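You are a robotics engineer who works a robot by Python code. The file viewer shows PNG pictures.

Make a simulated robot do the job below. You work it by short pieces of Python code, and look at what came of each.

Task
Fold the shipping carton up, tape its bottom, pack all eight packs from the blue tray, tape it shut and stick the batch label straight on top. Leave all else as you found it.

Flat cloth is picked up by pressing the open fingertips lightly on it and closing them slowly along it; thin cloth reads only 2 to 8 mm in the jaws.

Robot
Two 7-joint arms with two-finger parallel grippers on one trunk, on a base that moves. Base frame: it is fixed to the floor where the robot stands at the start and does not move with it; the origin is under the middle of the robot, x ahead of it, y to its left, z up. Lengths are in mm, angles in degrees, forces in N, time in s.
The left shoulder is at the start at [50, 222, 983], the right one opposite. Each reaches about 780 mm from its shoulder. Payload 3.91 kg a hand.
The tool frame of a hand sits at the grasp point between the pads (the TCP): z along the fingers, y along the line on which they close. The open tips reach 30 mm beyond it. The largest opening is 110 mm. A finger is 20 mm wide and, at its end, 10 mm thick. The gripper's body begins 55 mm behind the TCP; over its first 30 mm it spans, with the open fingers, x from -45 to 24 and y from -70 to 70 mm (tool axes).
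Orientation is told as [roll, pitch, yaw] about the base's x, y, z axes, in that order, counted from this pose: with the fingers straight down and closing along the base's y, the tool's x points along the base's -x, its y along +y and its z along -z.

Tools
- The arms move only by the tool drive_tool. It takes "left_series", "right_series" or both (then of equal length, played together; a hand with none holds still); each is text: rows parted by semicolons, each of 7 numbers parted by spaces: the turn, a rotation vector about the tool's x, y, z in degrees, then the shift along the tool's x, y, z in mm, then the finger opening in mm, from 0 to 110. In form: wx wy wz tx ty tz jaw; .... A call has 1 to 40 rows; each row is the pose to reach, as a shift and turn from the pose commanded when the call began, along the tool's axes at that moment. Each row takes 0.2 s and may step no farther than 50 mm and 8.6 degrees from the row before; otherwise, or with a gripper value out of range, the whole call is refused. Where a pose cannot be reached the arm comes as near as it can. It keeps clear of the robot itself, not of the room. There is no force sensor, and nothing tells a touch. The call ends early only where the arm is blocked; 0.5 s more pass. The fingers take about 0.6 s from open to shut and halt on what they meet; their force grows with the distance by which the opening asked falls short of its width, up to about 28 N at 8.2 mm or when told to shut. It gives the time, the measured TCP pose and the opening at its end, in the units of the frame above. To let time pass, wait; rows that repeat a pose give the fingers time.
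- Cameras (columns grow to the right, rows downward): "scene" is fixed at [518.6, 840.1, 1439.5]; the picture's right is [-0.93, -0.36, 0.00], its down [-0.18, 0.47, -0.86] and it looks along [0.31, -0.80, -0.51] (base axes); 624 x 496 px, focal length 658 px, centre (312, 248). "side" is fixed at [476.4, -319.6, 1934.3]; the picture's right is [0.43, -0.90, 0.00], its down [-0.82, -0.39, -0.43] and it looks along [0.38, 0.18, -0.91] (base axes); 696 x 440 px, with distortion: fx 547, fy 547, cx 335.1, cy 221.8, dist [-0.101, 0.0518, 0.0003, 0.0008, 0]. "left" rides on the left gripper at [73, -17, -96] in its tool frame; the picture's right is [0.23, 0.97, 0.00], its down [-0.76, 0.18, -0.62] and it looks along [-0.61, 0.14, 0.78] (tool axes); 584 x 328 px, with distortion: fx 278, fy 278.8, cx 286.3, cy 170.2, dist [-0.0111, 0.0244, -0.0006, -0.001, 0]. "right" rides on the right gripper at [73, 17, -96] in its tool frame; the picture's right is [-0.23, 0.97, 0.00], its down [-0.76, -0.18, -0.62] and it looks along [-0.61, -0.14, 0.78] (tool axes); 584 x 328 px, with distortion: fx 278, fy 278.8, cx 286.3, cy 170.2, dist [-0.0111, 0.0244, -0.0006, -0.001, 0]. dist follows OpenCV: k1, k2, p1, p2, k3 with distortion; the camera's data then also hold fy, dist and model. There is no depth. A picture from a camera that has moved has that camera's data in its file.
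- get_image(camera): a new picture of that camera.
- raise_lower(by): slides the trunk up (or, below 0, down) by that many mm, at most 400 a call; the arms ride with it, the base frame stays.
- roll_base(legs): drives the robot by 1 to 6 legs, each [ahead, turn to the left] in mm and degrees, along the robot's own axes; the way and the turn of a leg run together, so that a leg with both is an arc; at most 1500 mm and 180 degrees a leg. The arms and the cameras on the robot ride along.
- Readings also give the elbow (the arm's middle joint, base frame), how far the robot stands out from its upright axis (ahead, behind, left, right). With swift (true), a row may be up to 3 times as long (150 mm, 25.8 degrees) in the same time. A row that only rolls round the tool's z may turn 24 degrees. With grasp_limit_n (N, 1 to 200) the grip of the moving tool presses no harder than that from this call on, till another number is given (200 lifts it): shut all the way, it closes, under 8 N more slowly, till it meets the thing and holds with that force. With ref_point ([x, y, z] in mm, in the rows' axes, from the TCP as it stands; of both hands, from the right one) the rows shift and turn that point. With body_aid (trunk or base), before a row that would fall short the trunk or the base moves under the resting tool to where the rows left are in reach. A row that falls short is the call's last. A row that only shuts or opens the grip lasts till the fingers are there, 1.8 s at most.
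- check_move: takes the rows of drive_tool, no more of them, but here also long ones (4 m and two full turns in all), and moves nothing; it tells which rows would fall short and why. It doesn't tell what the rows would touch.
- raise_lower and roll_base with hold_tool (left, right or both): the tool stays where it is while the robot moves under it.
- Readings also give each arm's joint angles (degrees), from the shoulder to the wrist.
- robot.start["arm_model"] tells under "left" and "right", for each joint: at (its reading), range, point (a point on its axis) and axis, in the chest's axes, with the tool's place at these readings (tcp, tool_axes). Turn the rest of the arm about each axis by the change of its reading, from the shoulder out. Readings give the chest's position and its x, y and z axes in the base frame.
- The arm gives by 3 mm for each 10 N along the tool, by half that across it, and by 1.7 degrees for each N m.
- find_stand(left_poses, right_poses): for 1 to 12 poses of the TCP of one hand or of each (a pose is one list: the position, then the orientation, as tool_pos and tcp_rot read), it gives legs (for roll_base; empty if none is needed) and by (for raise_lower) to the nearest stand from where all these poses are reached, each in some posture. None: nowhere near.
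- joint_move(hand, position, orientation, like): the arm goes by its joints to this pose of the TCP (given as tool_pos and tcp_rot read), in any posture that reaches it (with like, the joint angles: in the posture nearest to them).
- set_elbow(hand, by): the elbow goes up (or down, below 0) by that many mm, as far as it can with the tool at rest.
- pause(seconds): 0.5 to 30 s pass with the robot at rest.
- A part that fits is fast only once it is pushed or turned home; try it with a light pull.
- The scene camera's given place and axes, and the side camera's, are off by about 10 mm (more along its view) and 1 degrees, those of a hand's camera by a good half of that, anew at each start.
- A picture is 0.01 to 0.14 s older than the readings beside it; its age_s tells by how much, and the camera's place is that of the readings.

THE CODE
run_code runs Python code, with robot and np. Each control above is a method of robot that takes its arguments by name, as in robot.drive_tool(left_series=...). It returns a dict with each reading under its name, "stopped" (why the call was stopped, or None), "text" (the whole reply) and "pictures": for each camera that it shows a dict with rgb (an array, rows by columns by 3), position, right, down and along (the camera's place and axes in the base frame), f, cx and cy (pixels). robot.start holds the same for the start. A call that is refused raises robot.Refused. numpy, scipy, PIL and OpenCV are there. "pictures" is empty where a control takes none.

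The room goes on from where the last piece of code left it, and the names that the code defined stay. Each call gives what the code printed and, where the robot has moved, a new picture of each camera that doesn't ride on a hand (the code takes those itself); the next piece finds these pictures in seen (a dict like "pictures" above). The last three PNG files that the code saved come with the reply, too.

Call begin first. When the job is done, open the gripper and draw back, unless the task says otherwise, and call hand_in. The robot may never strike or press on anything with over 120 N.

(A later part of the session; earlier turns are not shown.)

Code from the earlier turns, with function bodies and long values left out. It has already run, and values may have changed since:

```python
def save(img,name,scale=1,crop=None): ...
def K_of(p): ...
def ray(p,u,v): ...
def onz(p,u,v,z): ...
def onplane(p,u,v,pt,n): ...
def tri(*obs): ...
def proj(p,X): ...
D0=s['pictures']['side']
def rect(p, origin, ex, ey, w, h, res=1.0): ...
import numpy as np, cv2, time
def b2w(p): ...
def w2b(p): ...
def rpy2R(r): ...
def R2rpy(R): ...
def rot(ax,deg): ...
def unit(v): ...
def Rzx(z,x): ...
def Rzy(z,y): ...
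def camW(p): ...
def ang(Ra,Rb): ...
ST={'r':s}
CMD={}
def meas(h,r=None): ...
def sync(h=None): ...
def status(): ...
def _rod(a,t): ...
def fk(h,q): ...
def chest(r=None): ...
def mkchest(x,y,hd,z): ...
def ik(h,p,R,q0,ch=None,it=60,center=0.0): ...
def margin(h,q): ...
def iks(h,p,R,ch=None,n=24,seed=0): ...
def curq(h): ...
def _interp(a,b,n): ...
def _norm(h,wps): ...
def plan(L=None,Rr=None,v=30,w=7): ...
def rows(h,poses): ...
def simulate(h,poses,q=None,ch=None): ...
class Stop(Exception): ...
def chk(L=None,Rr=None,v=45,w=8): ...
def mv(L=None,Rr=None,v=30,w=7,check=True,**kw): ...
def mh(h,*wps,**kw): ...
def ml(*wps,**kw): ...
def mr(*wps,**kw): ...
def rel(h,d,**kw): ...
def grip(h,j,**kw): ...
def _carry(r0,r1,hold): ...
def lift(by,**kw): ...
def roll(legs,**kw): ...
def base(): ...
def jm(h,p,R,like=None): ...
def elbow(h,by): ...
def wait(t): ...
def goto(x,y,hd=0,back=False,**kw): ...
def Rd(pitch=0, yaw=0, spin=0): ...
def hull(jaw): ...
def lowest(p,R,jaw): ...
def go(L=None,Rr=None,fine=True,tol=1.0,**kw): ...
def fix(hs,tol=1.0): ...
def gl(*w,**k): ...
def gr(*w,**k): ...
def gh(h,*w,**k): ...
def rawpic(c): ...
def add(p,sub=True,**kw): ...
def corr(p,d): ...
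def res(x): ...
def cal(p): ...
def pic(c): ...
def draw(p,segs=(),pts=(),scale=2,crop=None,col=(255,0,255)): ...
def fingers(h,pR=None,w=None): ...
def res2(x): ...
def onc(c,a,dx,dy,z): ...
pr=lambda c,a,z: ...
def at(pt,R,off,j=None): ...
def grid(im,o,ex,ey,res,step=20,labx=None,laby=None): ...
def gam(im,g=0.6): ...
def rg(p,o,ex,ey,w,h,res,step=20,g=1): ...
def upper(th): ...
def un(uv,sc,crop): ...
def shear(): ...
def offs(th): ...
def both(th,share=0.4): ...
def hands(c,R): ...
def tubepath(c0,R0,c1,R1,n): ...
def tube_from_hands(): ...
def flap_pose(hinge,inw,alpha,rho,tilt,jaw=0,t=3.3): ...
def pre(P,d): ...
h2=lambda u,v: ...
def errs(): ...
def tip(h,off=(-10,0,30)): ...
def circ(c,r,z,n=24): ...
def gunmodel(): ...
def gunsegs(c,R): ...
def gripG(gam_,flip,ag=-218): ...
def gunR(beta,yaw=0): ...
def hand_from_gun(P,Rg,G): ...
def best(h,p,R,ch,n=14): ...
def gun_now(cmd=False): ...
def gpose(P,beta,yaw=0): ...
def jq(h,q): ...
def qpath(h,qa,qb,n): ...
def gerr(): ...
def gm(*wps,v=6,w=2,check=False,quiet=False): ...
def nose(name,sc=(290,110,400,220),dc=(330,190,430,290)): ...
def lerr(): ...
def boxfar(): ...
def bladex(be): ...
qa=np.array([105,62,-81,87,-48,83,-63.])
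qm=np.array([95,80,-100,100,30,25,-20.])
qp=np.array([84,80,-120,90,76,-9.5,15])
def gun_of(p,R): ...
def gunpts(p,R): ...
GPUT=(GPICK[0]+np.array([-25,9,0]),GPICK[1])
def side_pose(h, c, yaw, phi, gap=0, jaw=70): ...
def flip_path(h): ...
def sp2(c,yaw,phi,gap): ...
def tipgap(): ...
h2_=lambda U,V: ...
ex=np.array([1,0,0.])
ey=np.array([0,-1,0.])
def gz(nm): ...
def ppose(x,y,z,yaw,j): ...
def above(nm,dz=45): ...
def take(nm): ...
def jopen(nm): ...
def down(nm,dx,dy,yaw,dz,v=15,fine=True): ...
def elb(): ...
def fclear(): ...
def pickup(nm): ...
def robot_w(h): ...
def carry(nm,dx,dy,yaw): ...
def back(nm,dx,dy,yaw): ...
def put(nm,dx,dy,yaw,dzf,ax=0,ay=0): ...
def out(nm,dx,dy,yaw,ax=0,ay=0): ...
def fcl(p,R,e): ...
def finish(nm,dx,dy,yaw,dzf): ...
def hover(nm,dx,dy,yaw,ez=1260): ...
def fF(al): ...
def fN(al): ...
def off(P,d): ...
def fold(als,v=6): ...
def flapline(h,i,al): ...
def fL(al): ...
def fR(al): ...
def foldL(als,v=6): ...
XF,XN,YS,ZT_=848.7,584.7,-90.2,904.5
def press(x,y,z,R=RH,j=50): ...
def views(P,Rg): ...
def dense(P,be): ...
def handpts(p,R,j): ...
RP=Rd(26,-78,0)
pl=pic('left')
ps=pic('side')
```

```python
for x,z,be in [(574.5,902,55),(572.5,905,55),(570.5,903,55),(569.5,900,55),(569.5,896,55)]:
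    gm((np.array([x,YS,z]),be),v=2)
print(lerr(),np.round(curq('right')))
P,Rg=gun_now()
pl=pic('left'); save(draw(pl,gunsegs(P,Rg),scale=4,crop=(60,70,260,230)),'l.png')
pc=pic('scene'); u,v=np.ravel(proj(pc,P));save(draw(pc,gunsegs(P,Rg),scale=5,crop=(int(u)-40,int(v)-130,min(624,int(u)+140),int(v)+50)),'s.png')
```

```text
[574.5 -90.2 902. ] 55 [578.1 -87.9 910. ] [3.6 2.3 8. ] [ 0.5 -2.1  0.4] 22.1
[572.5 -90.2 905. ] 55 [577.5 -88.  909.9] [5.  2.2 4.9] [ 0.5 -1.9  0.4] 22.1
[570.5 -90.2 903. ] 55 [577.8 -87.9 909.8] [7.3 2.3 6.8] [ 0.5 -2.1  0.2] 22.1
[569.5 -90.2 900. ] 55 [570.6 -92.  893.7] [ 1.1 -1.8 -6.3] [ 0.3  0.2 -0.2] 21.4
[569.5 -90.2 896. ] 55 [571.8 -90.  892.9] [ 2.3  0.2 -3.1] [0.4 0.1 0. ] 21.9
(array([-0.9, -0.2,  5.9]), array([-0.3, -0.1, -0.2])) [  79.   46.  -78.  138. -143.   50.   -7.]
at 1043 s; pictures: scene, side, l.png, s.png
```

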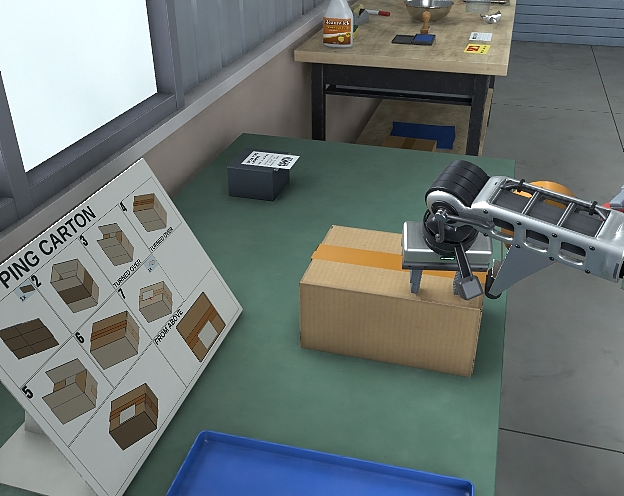

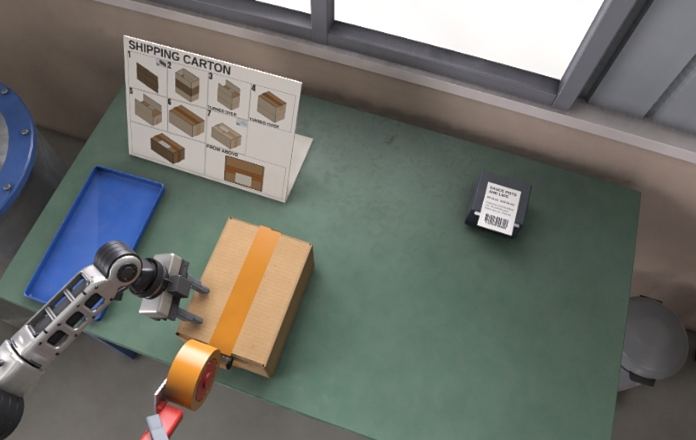

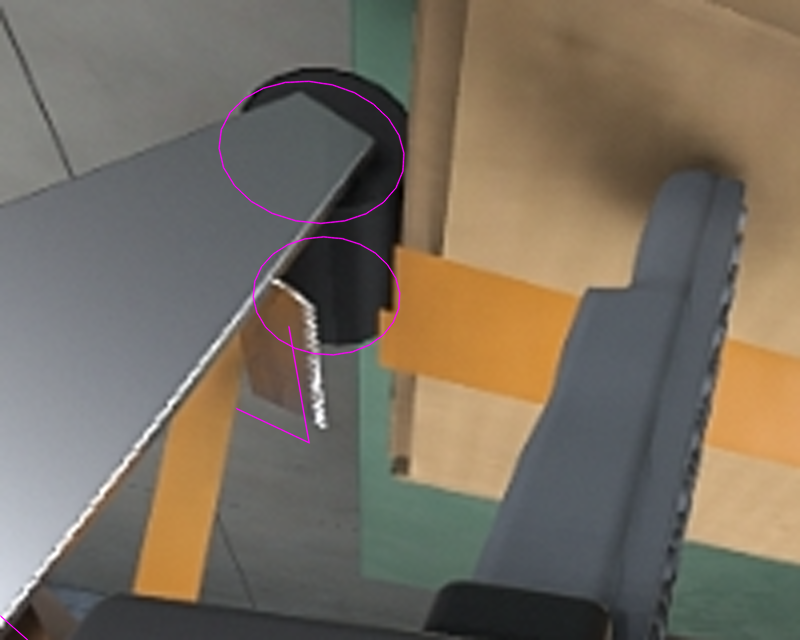

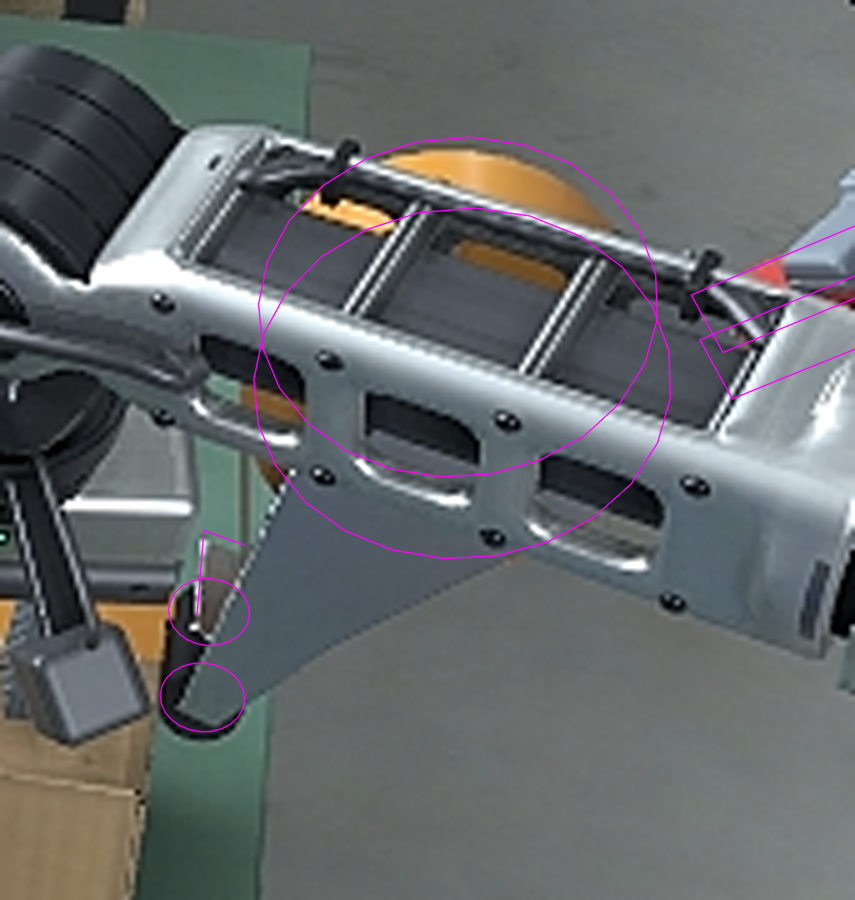

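```python
for x,z,be in [(572.5,898.5,55),(574.5,900,55),(575,888,55),(575,876,55),(575,864,55),(575,853,55)]:
    gm((np.array([x,YS,z]),be),v=2.5)
print(lerr(),np.round(curq('right')))
P,Rg=gun_now()
pl=pic('left'); save(draw(pl,gunsegs(P,Rg),scale=4,crop=(60,40,260,230)),'l.png')
ps=pic('side'); save(rg(ps,np.array([540,35,904.5]),ex,ey,360,250,0.35),'d.png')
```

```text
[572.5 -90.2 898.5] 55 [572.5 -90.  892.5] [ 0.   0.2 -6. ] [ 0.5  0.8 -0.1] 21.9
[574.5 -90.2 900. ] 55 [573.5 -90.  893.7] [-1.   0.2 -6.3] [0.3 1.1 0.1] 22.0
[575.  -90.2 888. ] 55 [574.6 -88.2 883.8] [-0.4  2.  -4.2] [0.6 1.  0.2] 22.0
[575.  -90.2 876. ] 55 [573.2 -86.9 870.9] [-1.8  3.3 -5.1] [0.7 1.  0.2] 22.0
[575.  -90.2 864. ] 55 [573.7 -88.2 859. ] [-1.3  2.  -5. ] [0.5 0.9 0.1] 22.0
[575.  -90.2 853. ] 55 [574.8 -88.5 848. ] [-0.2  1.7 -5. ] [0.5 0.9 0.1] 22.0
(array([-0.6, -0.4,  5.9]), array([-0.3, -0.2, -0.1])) [  72.   46.  -82.  136. -151.   47.   -7.]
at 1049 s; pictures: scene, side, l.png, d.png
```

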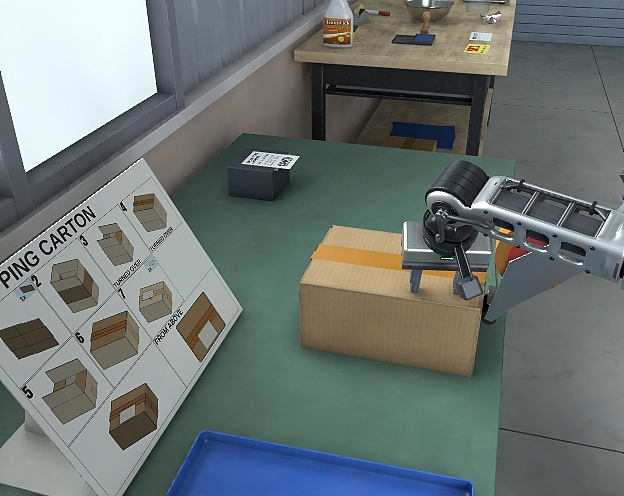

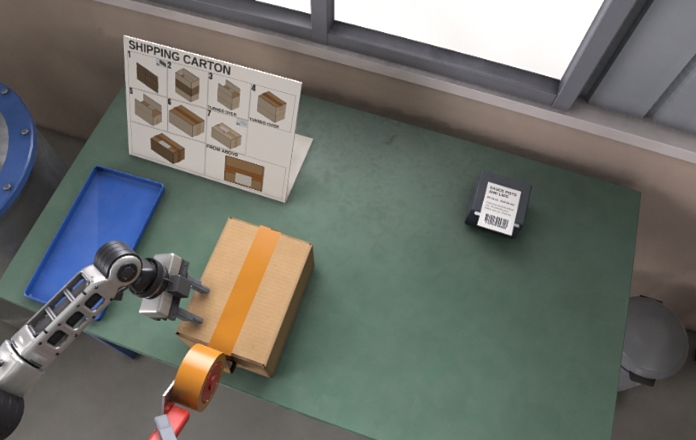

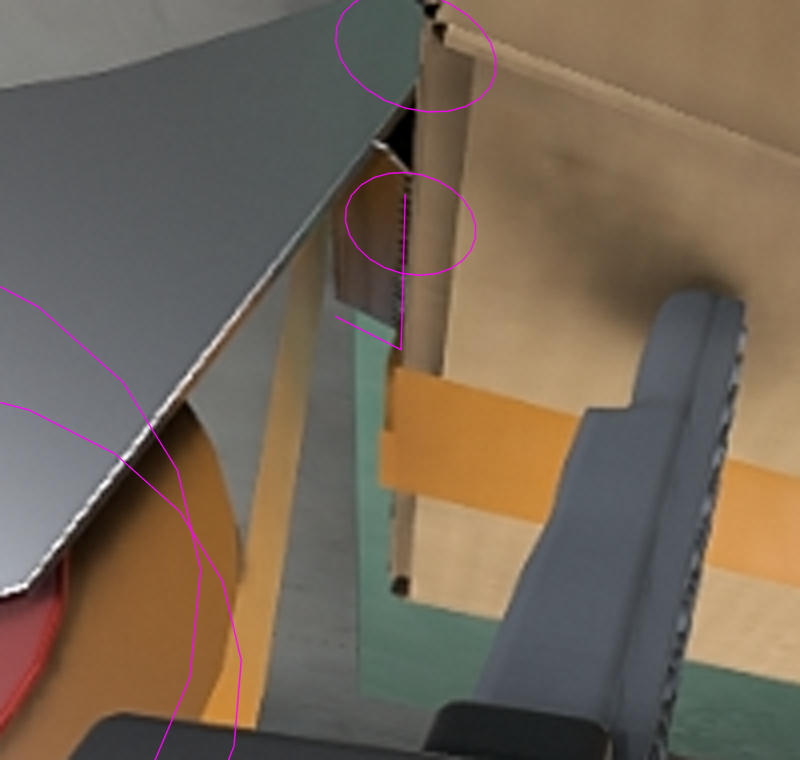

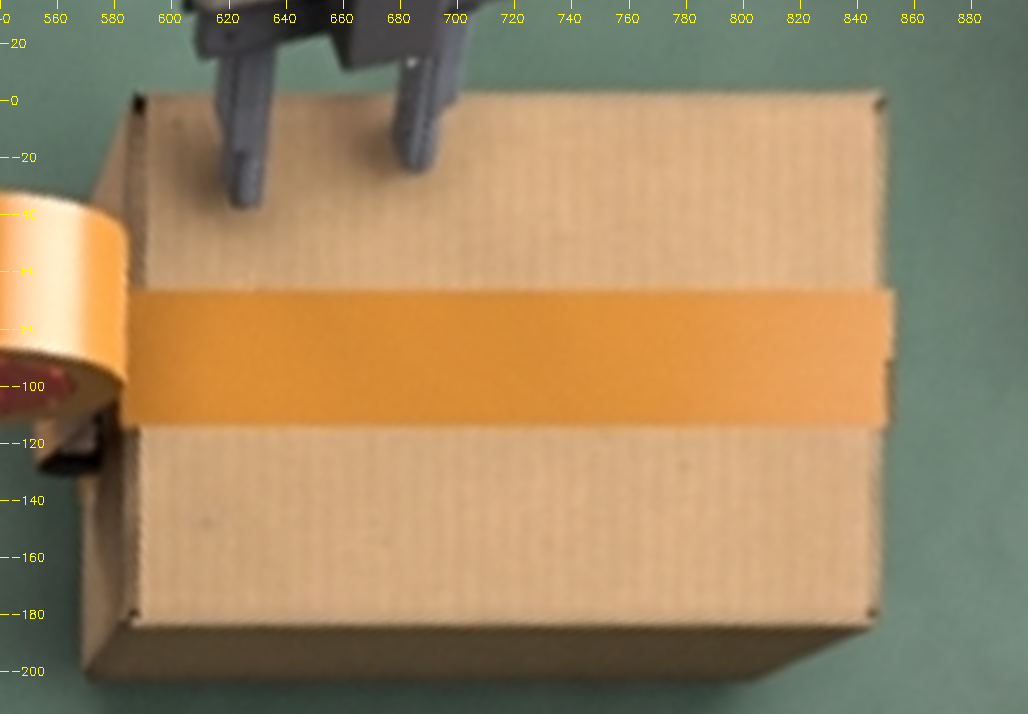

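```python
gm((np.array([575,YS,849]),55),v=2)
for be,x,z in [(49,575,848.5),(44,575,848),(40,574.5,847.5),(37,574,847),(34,573.5,847),(31,573,847)]:
    gm((np.array([x,YS,z]),be),v=3,w=1.5); 
print(lerr(),np.round(curq('right')))
pl=pic('left'); save(pl['rgb'],'l.png',4,(60,40,260,230))
```

```text
[575.  -90.2 849. ] 55 [574.3 -89.  844. ] [-0.7  1.2 -5. ] [0.6 1.  0.2] 22.2
[575.  -90.2 848.5] 49 [573.7 -89.8 843.9] [-1.3  0.4 -4.6] [0.1 1.1 0.4] 22.2
[575.  -90.2 848. ] 44 [575.9 -89.9 845.1] [ 0.9  0.3 -2.9] [0.1 0.6 0. ] 22.2
[574.5 -90.2 847.5] 40 [574.1 -89.7 845.1] [-0.4  0.5 -2.4] [0.1 0.7 0.3] 22.2
[574.  -90.2 847. ] 37 [570.9 -88.8 845.3] [-3.1  1.4 -1.7] [0.4 0.9 0.2] 22.2
[573.5 -90.2 847. ] 34 [568.5 -88.8 846.7] [-5.   1.4 -0.3] [0.2 0.9 0.3] 22.3
[573.  -90.2 847. ] 31 [567.1 -87.6 849.3] [-5.9  2.6  2.3] [0.5 1.2 0.6] 22.6
(array([-0.3, -0.3,  5.9]), array([-0.3, -0.3, -0.1])) [ 89.  40. -80. 111. -94.  47. -30.]
at 1059 s; pictures: scene, side, l.png
```

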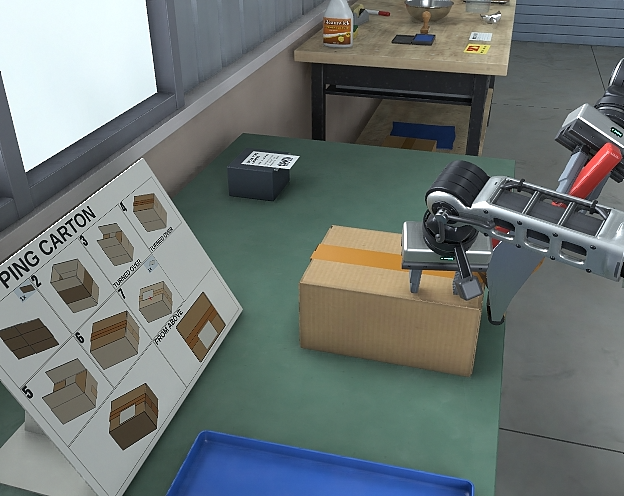

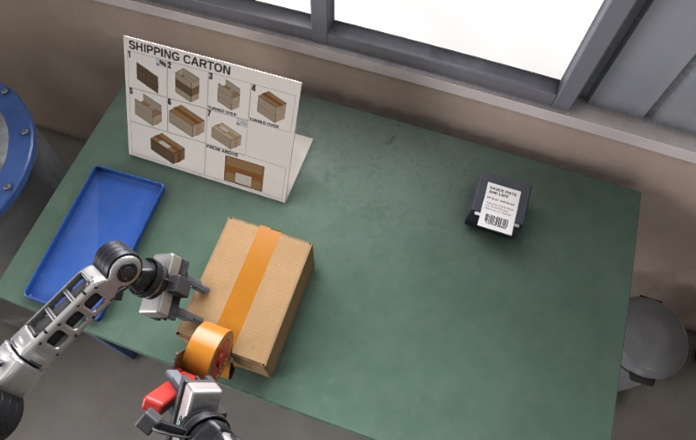

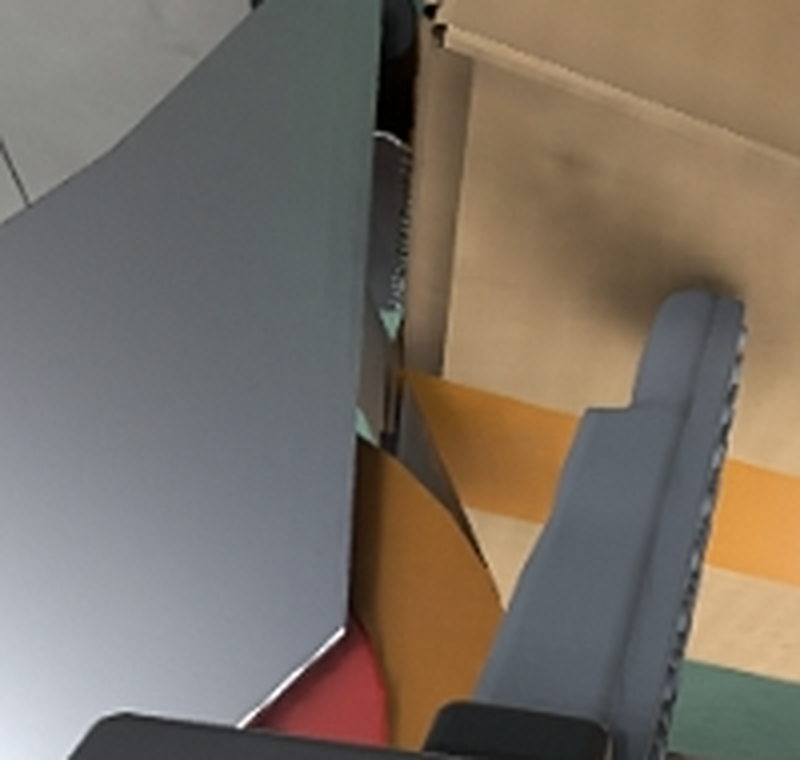

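```python
gm((np.array([565,YS,848]),32),v=2,w=1)
gm((np.array([554,YS,848]),34),v=2.5,w=1)
pl=pic('left'); save(pl['rgb'],'l.png',4,(60,0,260,230))
pc=pic('scene'); save(pc['rgb'],'s.png',7,(440,250,550,370))
ps=pic('side'); save(ps['rgb'],'d.png',7,(160,300,290,410))
```

```text
[565.  -90.2 848. ] 32 [567.3 -90.2 848.5] [2.3 0.  0.5] [ 0.4 -0.1 -0.2] 22.1
[554.  -90.2 848. ] 34 [560.8 -88.1 850.4] [6.8 2.1 2.4] [ 0.5 -1.6 -0. ] 22.3
at 1062 s; pictures: scene, side, l.png, s.png, d.png
```

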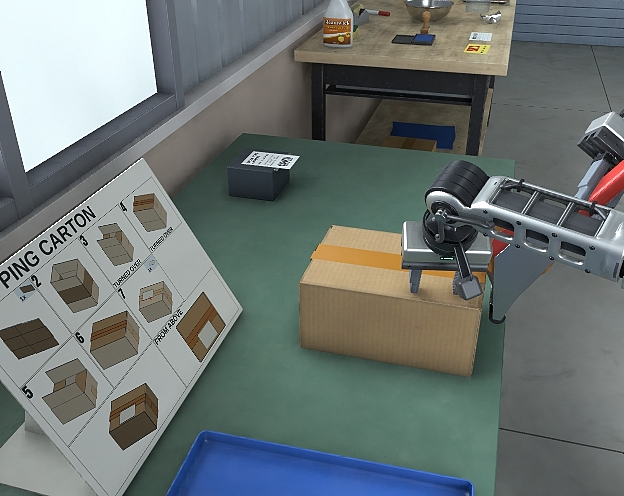

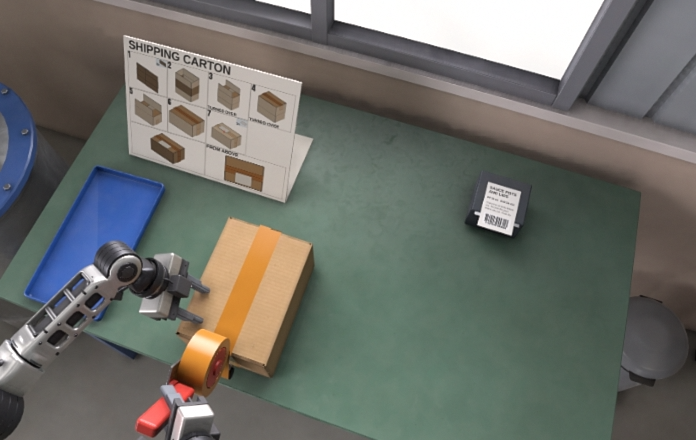

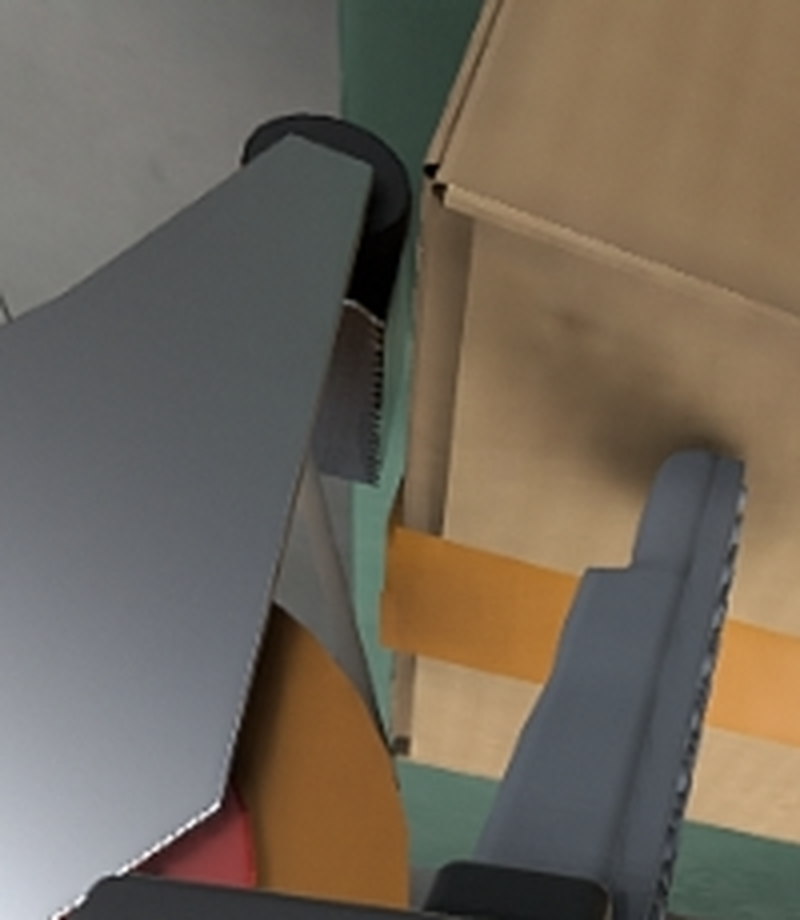

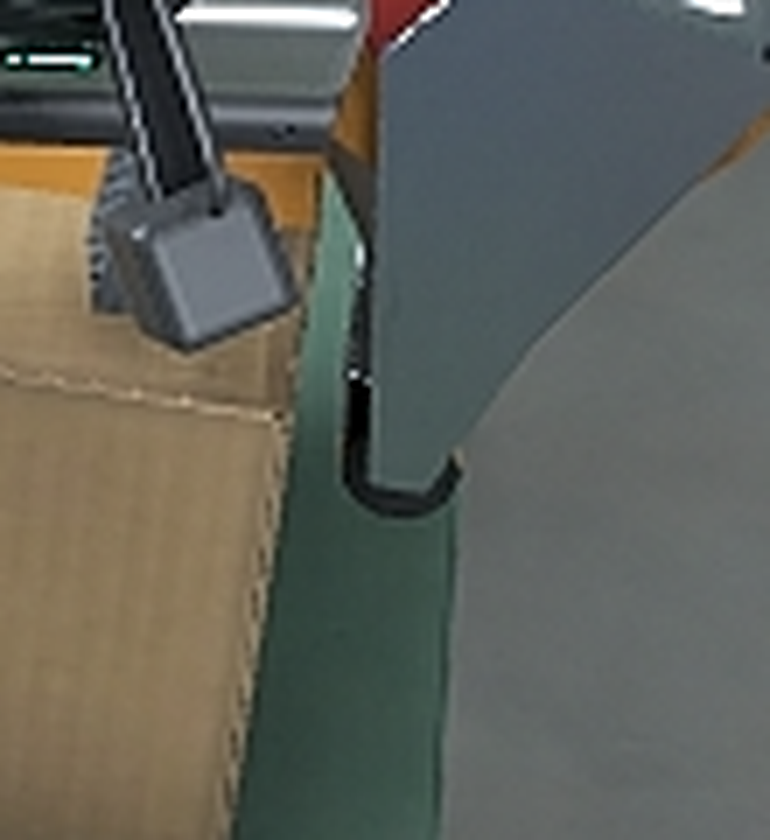

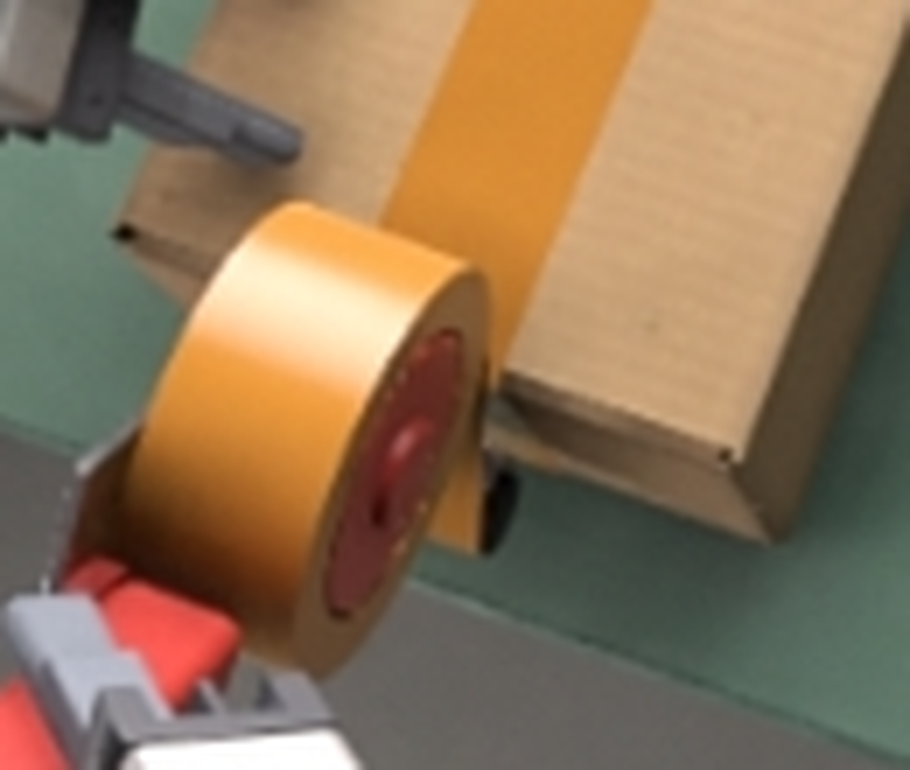

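```python
gm((np.array([535,YS,850]),34),v=5,w=1)
pl=pic('left'); save(pl['rgb'],'l.png',4,(40,0,260,230))
gm((np.array([510,YS-10,870]),30),v=8,w=1)
ml(press(652,-19,907,RP,50),v=3,check=False)
ml(press(640,10,950,RP,50),v=12,check=False)
gl((np.array([545,45,900.]),Rd(62,-62,0),110),fine=False)
pl=pic('left'); save(pl['rgb'],'l2.png',2); status()
```

```text
[535.  -90.2 850. ] 34 [543.1 -88.9 851.7] [8.1 1.3 1.7] [ 0.5 -1.6 -0.2] 22.3
[ 510.  -100.2  870. ] 30 [518.5 -99.1 870.3] [8.5 1.1 0.3] [ 0.4 -1.7 -0.2] 21.9
left p [544.7  45.2 898.9] z [0.42, -0.78, -0.47] x [-0.22, 0.41, -0.88] w 110.2 err [-0.3  0.2 -1.1] 0.3 q [50.0, 50.6, -59.7, 94.4, 104.7, -36.2, -45.6] elb [ 224.4  350.2 1000.1]
right p [ 430.6 -101.4 1073.7] z [0.38, 0.71, -0.6] x [-0.37, 0.71, 0.6] w 21.9 err [ 4.3  1.  -4.1] 1.7 q [92.3, 45.9, -78.3, 124.2, -99.7, 49.6, -17.8] elb [ 288.4 -512.2 1135. ]
t 1069.7 base [ 13.1 -90.7] 0.1 chest z 1121.2 stopped None
at 1070 s; pictures: scene, side, l.png, l2.png
```

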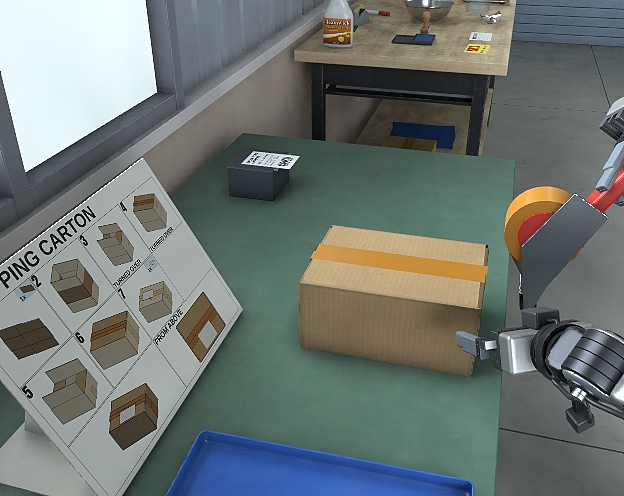

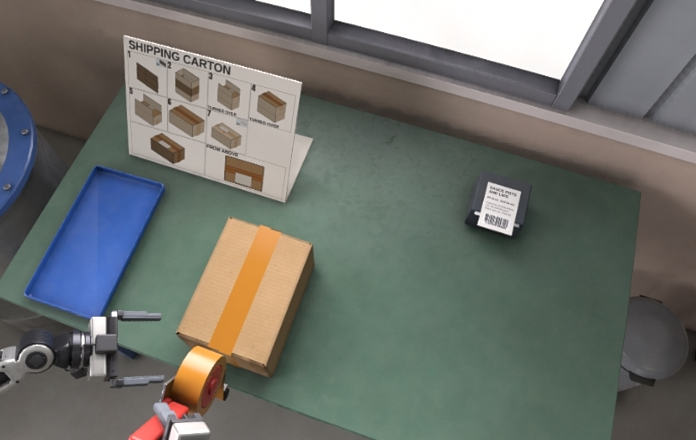

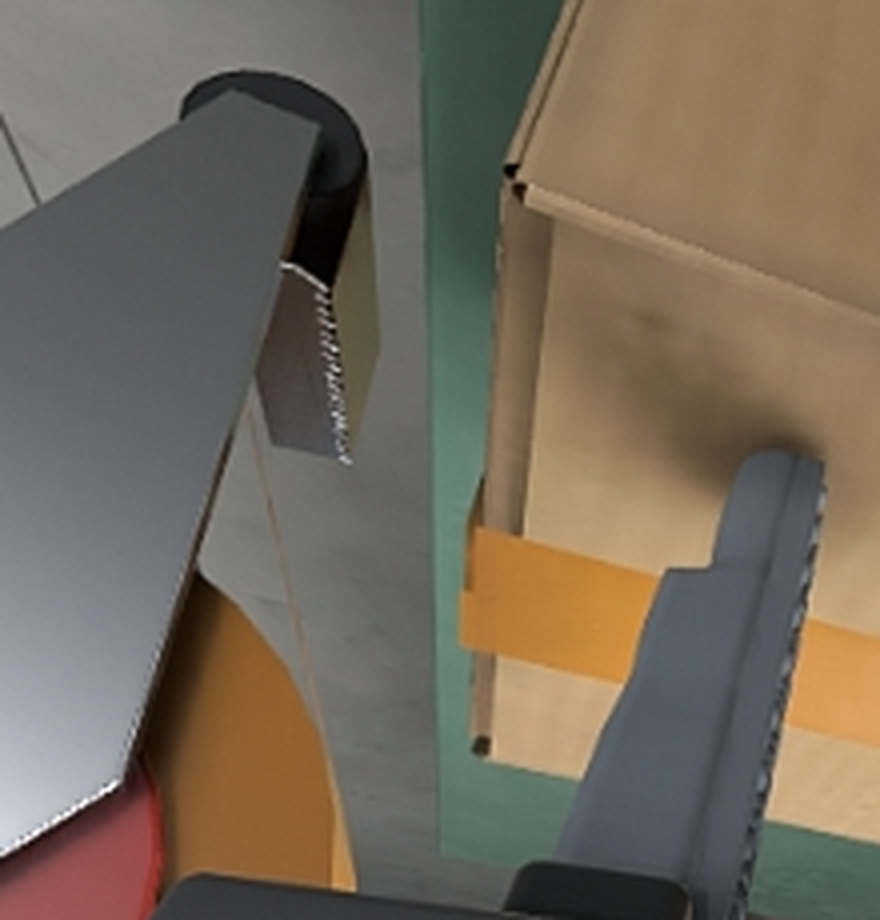

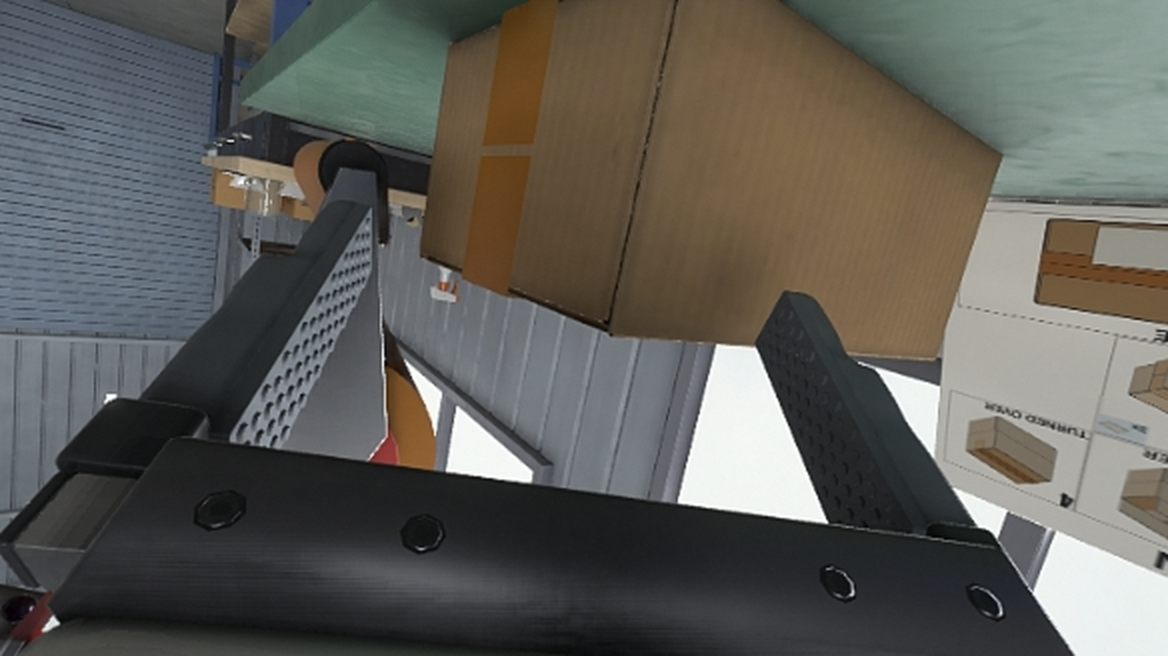

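```python
pL,RL_=meas('left')[:2]
gl((pL-RL_[:,2]*80+[0,0,20],RL_,110),(np.array([430,190,1020.]),Rd(25,0,0),60),fine=False)
lift(110); roll([[-50,0]])
sync('right')
qn=np.array(curq('right'))
W=qpath('right',qn,qa,10)
for w in W[::2]: print(np.round(gunpts(w[0],w[1]).min(0)),np.round(gunpts(w[0],w[1]).max(0)))
mr(*W,v=25,w=5,check=False)
print(np.round(curq('right')),np.round(ST['r']['right_elbow']))
status()
```

```text
[ 354. -162.  963.] [ 536. -104. 1253.]
[ 386. -231.  958.] [ 555. -147. 1259.]
[ 406. -285.  963.] [ 560. -192. 1270.]
[ 416. -322.  977.] [ 555. -239. 1289.]
[ 415. -345. 1001.] [ 543. -285. 1313.]
[ 95.  61. -68.  88. -54.  86. -60.] [ 232. -543. 1252.]
left p [ 381.1  188.9 1129.6] z [0.42, -0.0, -0.91] x [-0.91, 0.0, -0.42] w 59.6 err [ 0.3 -0.  -0.1] 0.0 q [75.5, 69.6, -58.5, 125.8, 76.3, -92.3, 51.6] elb [ 129.5  403.4 1215.9]
right p [ 433.9 -327.  1253.9] z [0.12, 0.71, -0.7] x [-0.14, 0.71, 0.69] w 21.9 err [-1.   1.3  0.9] 0.3 q [95.2, 61.2, -67.8, 87.9, -53.5, 86.0, -59.8] elb [ 173.8 -564.2 1252.4]
t 1080.3 base [-35.4 -91.8] 0.3 chest z 1234.3 stopped None
at 1080 s; pictures: scene, side
```

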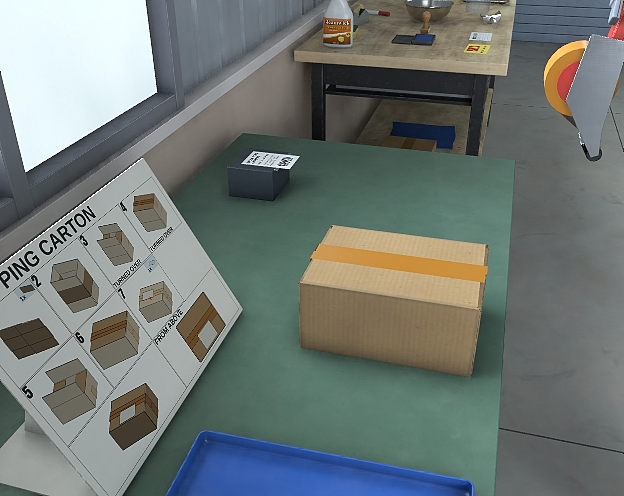

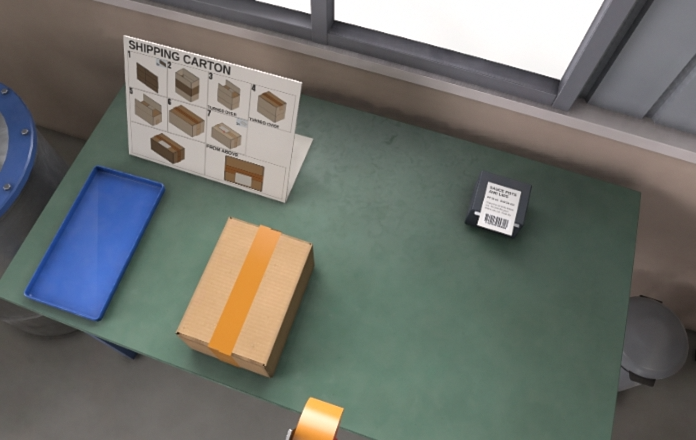

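```python
elbow('right',50)
sync('right')
qn=np.array(curq('right')); print(np.round(qn))
mr(*qpath('right',qn,qm,12),v=25,w=6,check=False)
roll([[0,-60],[240,0],[0,60]]); print(base())
sync('right')
qn=np.array(curq('right')); print(np.round(qn))
W=qpath('right',qn,qp,12)
for w in W[::3]+[W[-1]]: print(np.round(gunpts(w[0],w[1]).min(0)),np.round(gunpts(w[0],w[1]).max(0)))
```

```text
[116.  63. -97.  88. -42.  78. -67.]
[  85.3 -298.8    0.1]
[ 88.  80. -93. 100.  28.  25. -19.]
[ 613. -698. 1161.] [ 696. -406. 1321.]
[ 605. -736. 1093.] [ 784. -488. 1271.]
[ 577. -766. 1009.] [ 838. -564. 1172.]
[ 532. -785.  937.] [ 839. -630. 1037.]
[ 495. -791.  887.] [ 806. -674.  937.]
at 1095 s; pictures: scene, side
```

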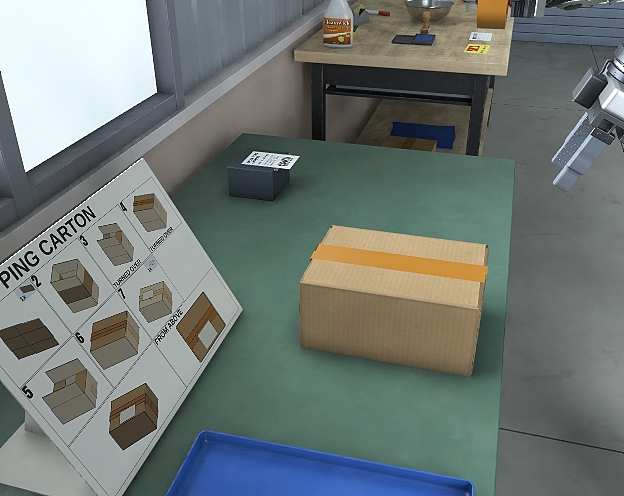

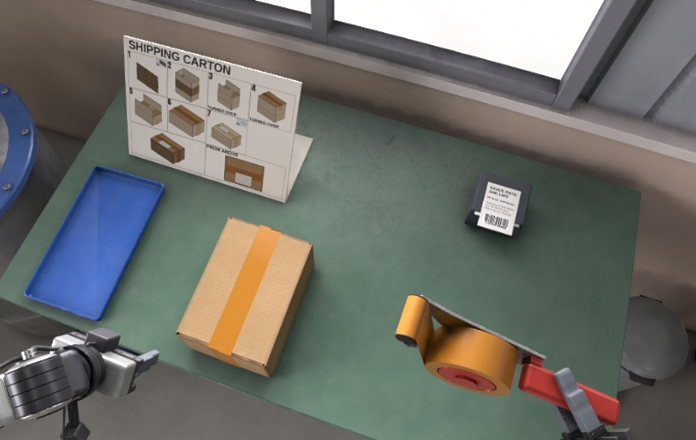

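```python
mr(*W,v=25,w=6,check=False)
goto(316,-300,0); lift(-60)
GT=np.array([775.0,-761.5,811.0])
gr((GT+[0,0,22],GPUT[1]),v=15)
status()
P,Rg=gun_now(); print(P)
ps=pic('side'); save(draw(ps,gunsegs(P,Rg),scale=4,crop=(500,210,680,400)),'d.png')
pr_=pic('right'); save(draw(pr_,gunsegs(P,Rg),scale=2),'r.png')
pc=pic('scene'); save(draw(pc,gunsegs(P,Rg),scale=6,crop=(310,100,470,190)),'s.png')
```

```text
left p [ 738.4  -21.5 1072.8] z [0.42, -0.0, -0.91] x [-0.91, 0.01, -0.42] w 59.6 err [ 1.5 -0.7  0.2] 0.2 q [78.1, 69.7, -60.0, 125.4, 77.4, -92.6, 51.6] elb [ 484.5  195.  1150.7]
right p [ 774.8 -761.4  832.9] z [0.7, 0.1, -0.71] x [-0.7, -0.09, -0.71] w 21.9 err [-0.2  0.1 -0.1] 0.3 q [79.2, 83.2, -118.5, 95.1, 48.8, -7.8, 40.0] elb [ 421.6 -816.8 1149.3]
t 1105.9 base [ 323.  -300.2] 0.2 chest z 1169.6 stopped None
[ 998.8 -762.2  829.8]
at 1106 s; pictures: scene, side, d.png, r.png, s.png
```

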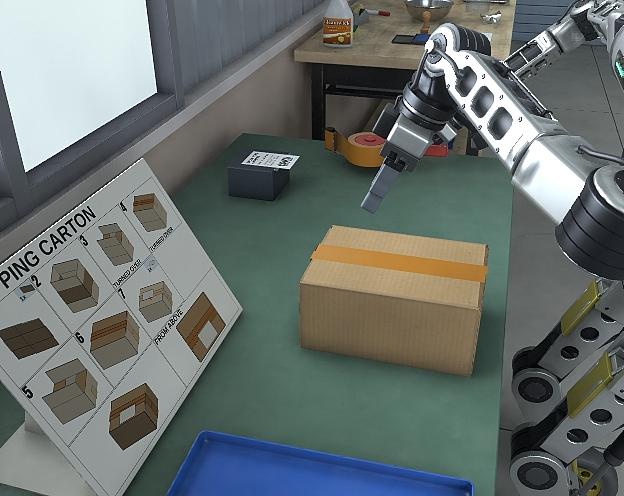

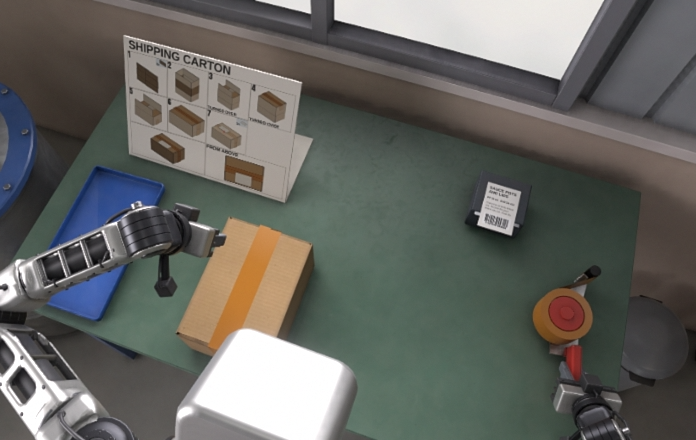

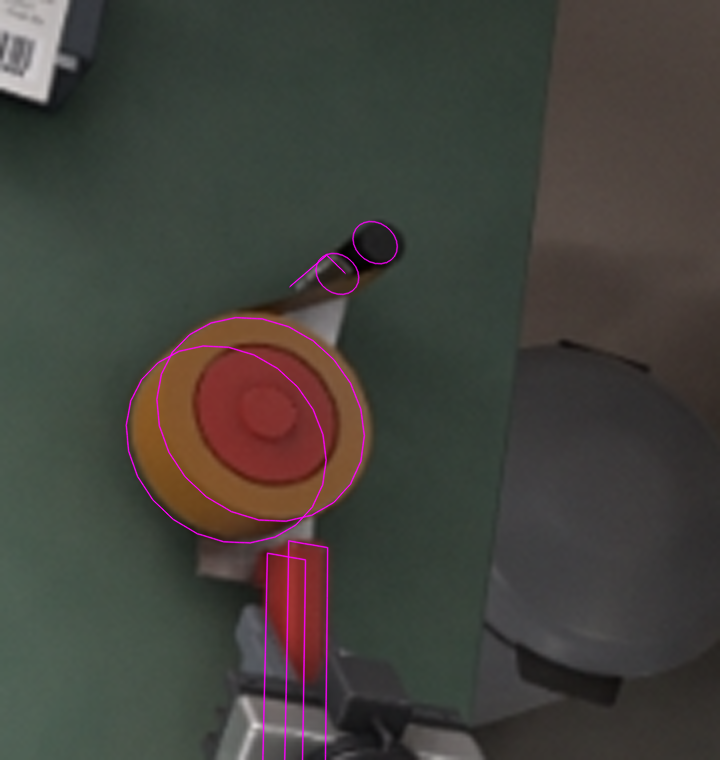

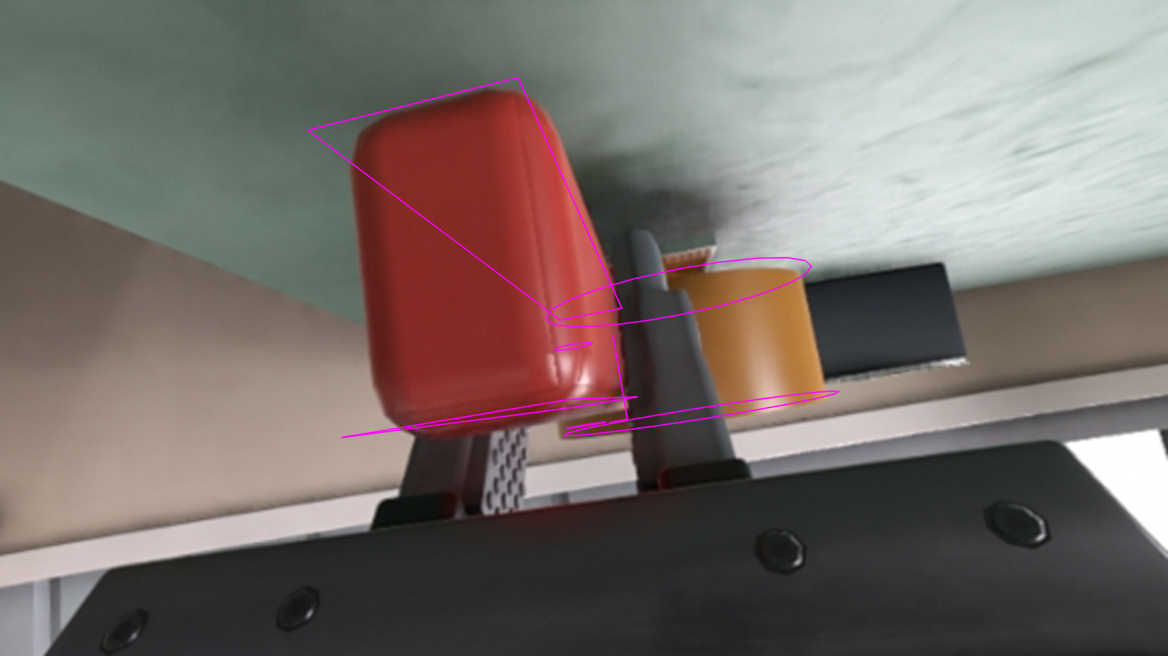

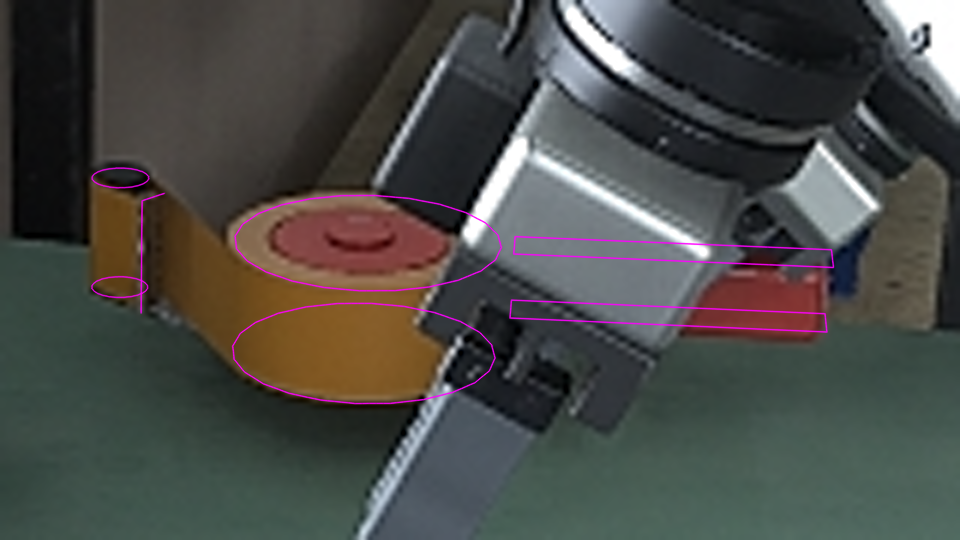

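```python
sync('right')
mr((GT+[0.5,0.5,6],GPUT[1]),v=5); print(meas('right')[0],gerr())
mr((GT+[0.5,0.5,-0.7],GPUT[1]),v=2); print(meas('right')[0],gerr())
C_=CMD['right']
mr((C_[0],C_[1],18),(C_[0],C_[1],22),(C_[0],C_[1],26),(C_[0],C_[1],32),(C_[0],C_[1],44),check=False)
print(meas('right')[0],robot_w('right'))
mr((GT+[-12,-1,35],GPUT[1],44),(GT+[-30,-2,90],GPUT[1],44),v=12)
gr((np.array([720,-640,980.]),Rd(45,0,0),60),fine=False)
status()
ps=pic('side'); save(draw(ps,gunsegs(np.array([1000,-762.8,808.]),rot('z',7.7)),scale=4,crop=(500,210,680,420)),'d.png')
print(type(D0),type(robot.start['pictures']['side']['rgb']))
save(robot.start['pictures']['side']['rgb'],'d0.png',4,(500,210,680,420))
```

```text
[ 775.2 -759.8  816.8] (array([ 999.3, -760.5,  814.9]), array([-0.3,  1.9,  0.1]), array([ 0.1, -0.1,  0.2]), 21.9)
[ 774.2 -760.2  810.1] (array([ 998.2, -760.8,  809.4]), array([-1.3,  1.6,  1.3]), array([ 0.1, -0.4,  0.2]), 21.9)
[ 775.1 -761.1  809.4] 44.1
left p [ 738.1  -21.5 1072.9] z [0.42, -0.0, -0.91] x [-0.91, 0.01, -0.42] w 59.6 err [ 1.2 -0.6  0.3] 0.2 q [78.1, 69.7, -60.0, 125.4, 77.4, -92.6, 51.6] elb [ 484.9  195.9 1153.6]
right p [ 720.3 -639.9  978.1] z [0.71, -0.01, -0.71] x [-0.71, -0.0, -0.71] w 60.6 err [ 0.3  0.1 -1.9] 0.3 q [87.4, 94.1, -101.4, 137.1, 40.6, -51.9, 61.1] elb [ 369.4 -821.8 1162.3]
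t 1114.1 base [ 323.  -300.2] 0.2 chest z 1169.6 stopped None
<class 'dict'> <class 'numpy.ndarray'>
at 1114 s; pictures: scene, side, d.png, d0.png
```

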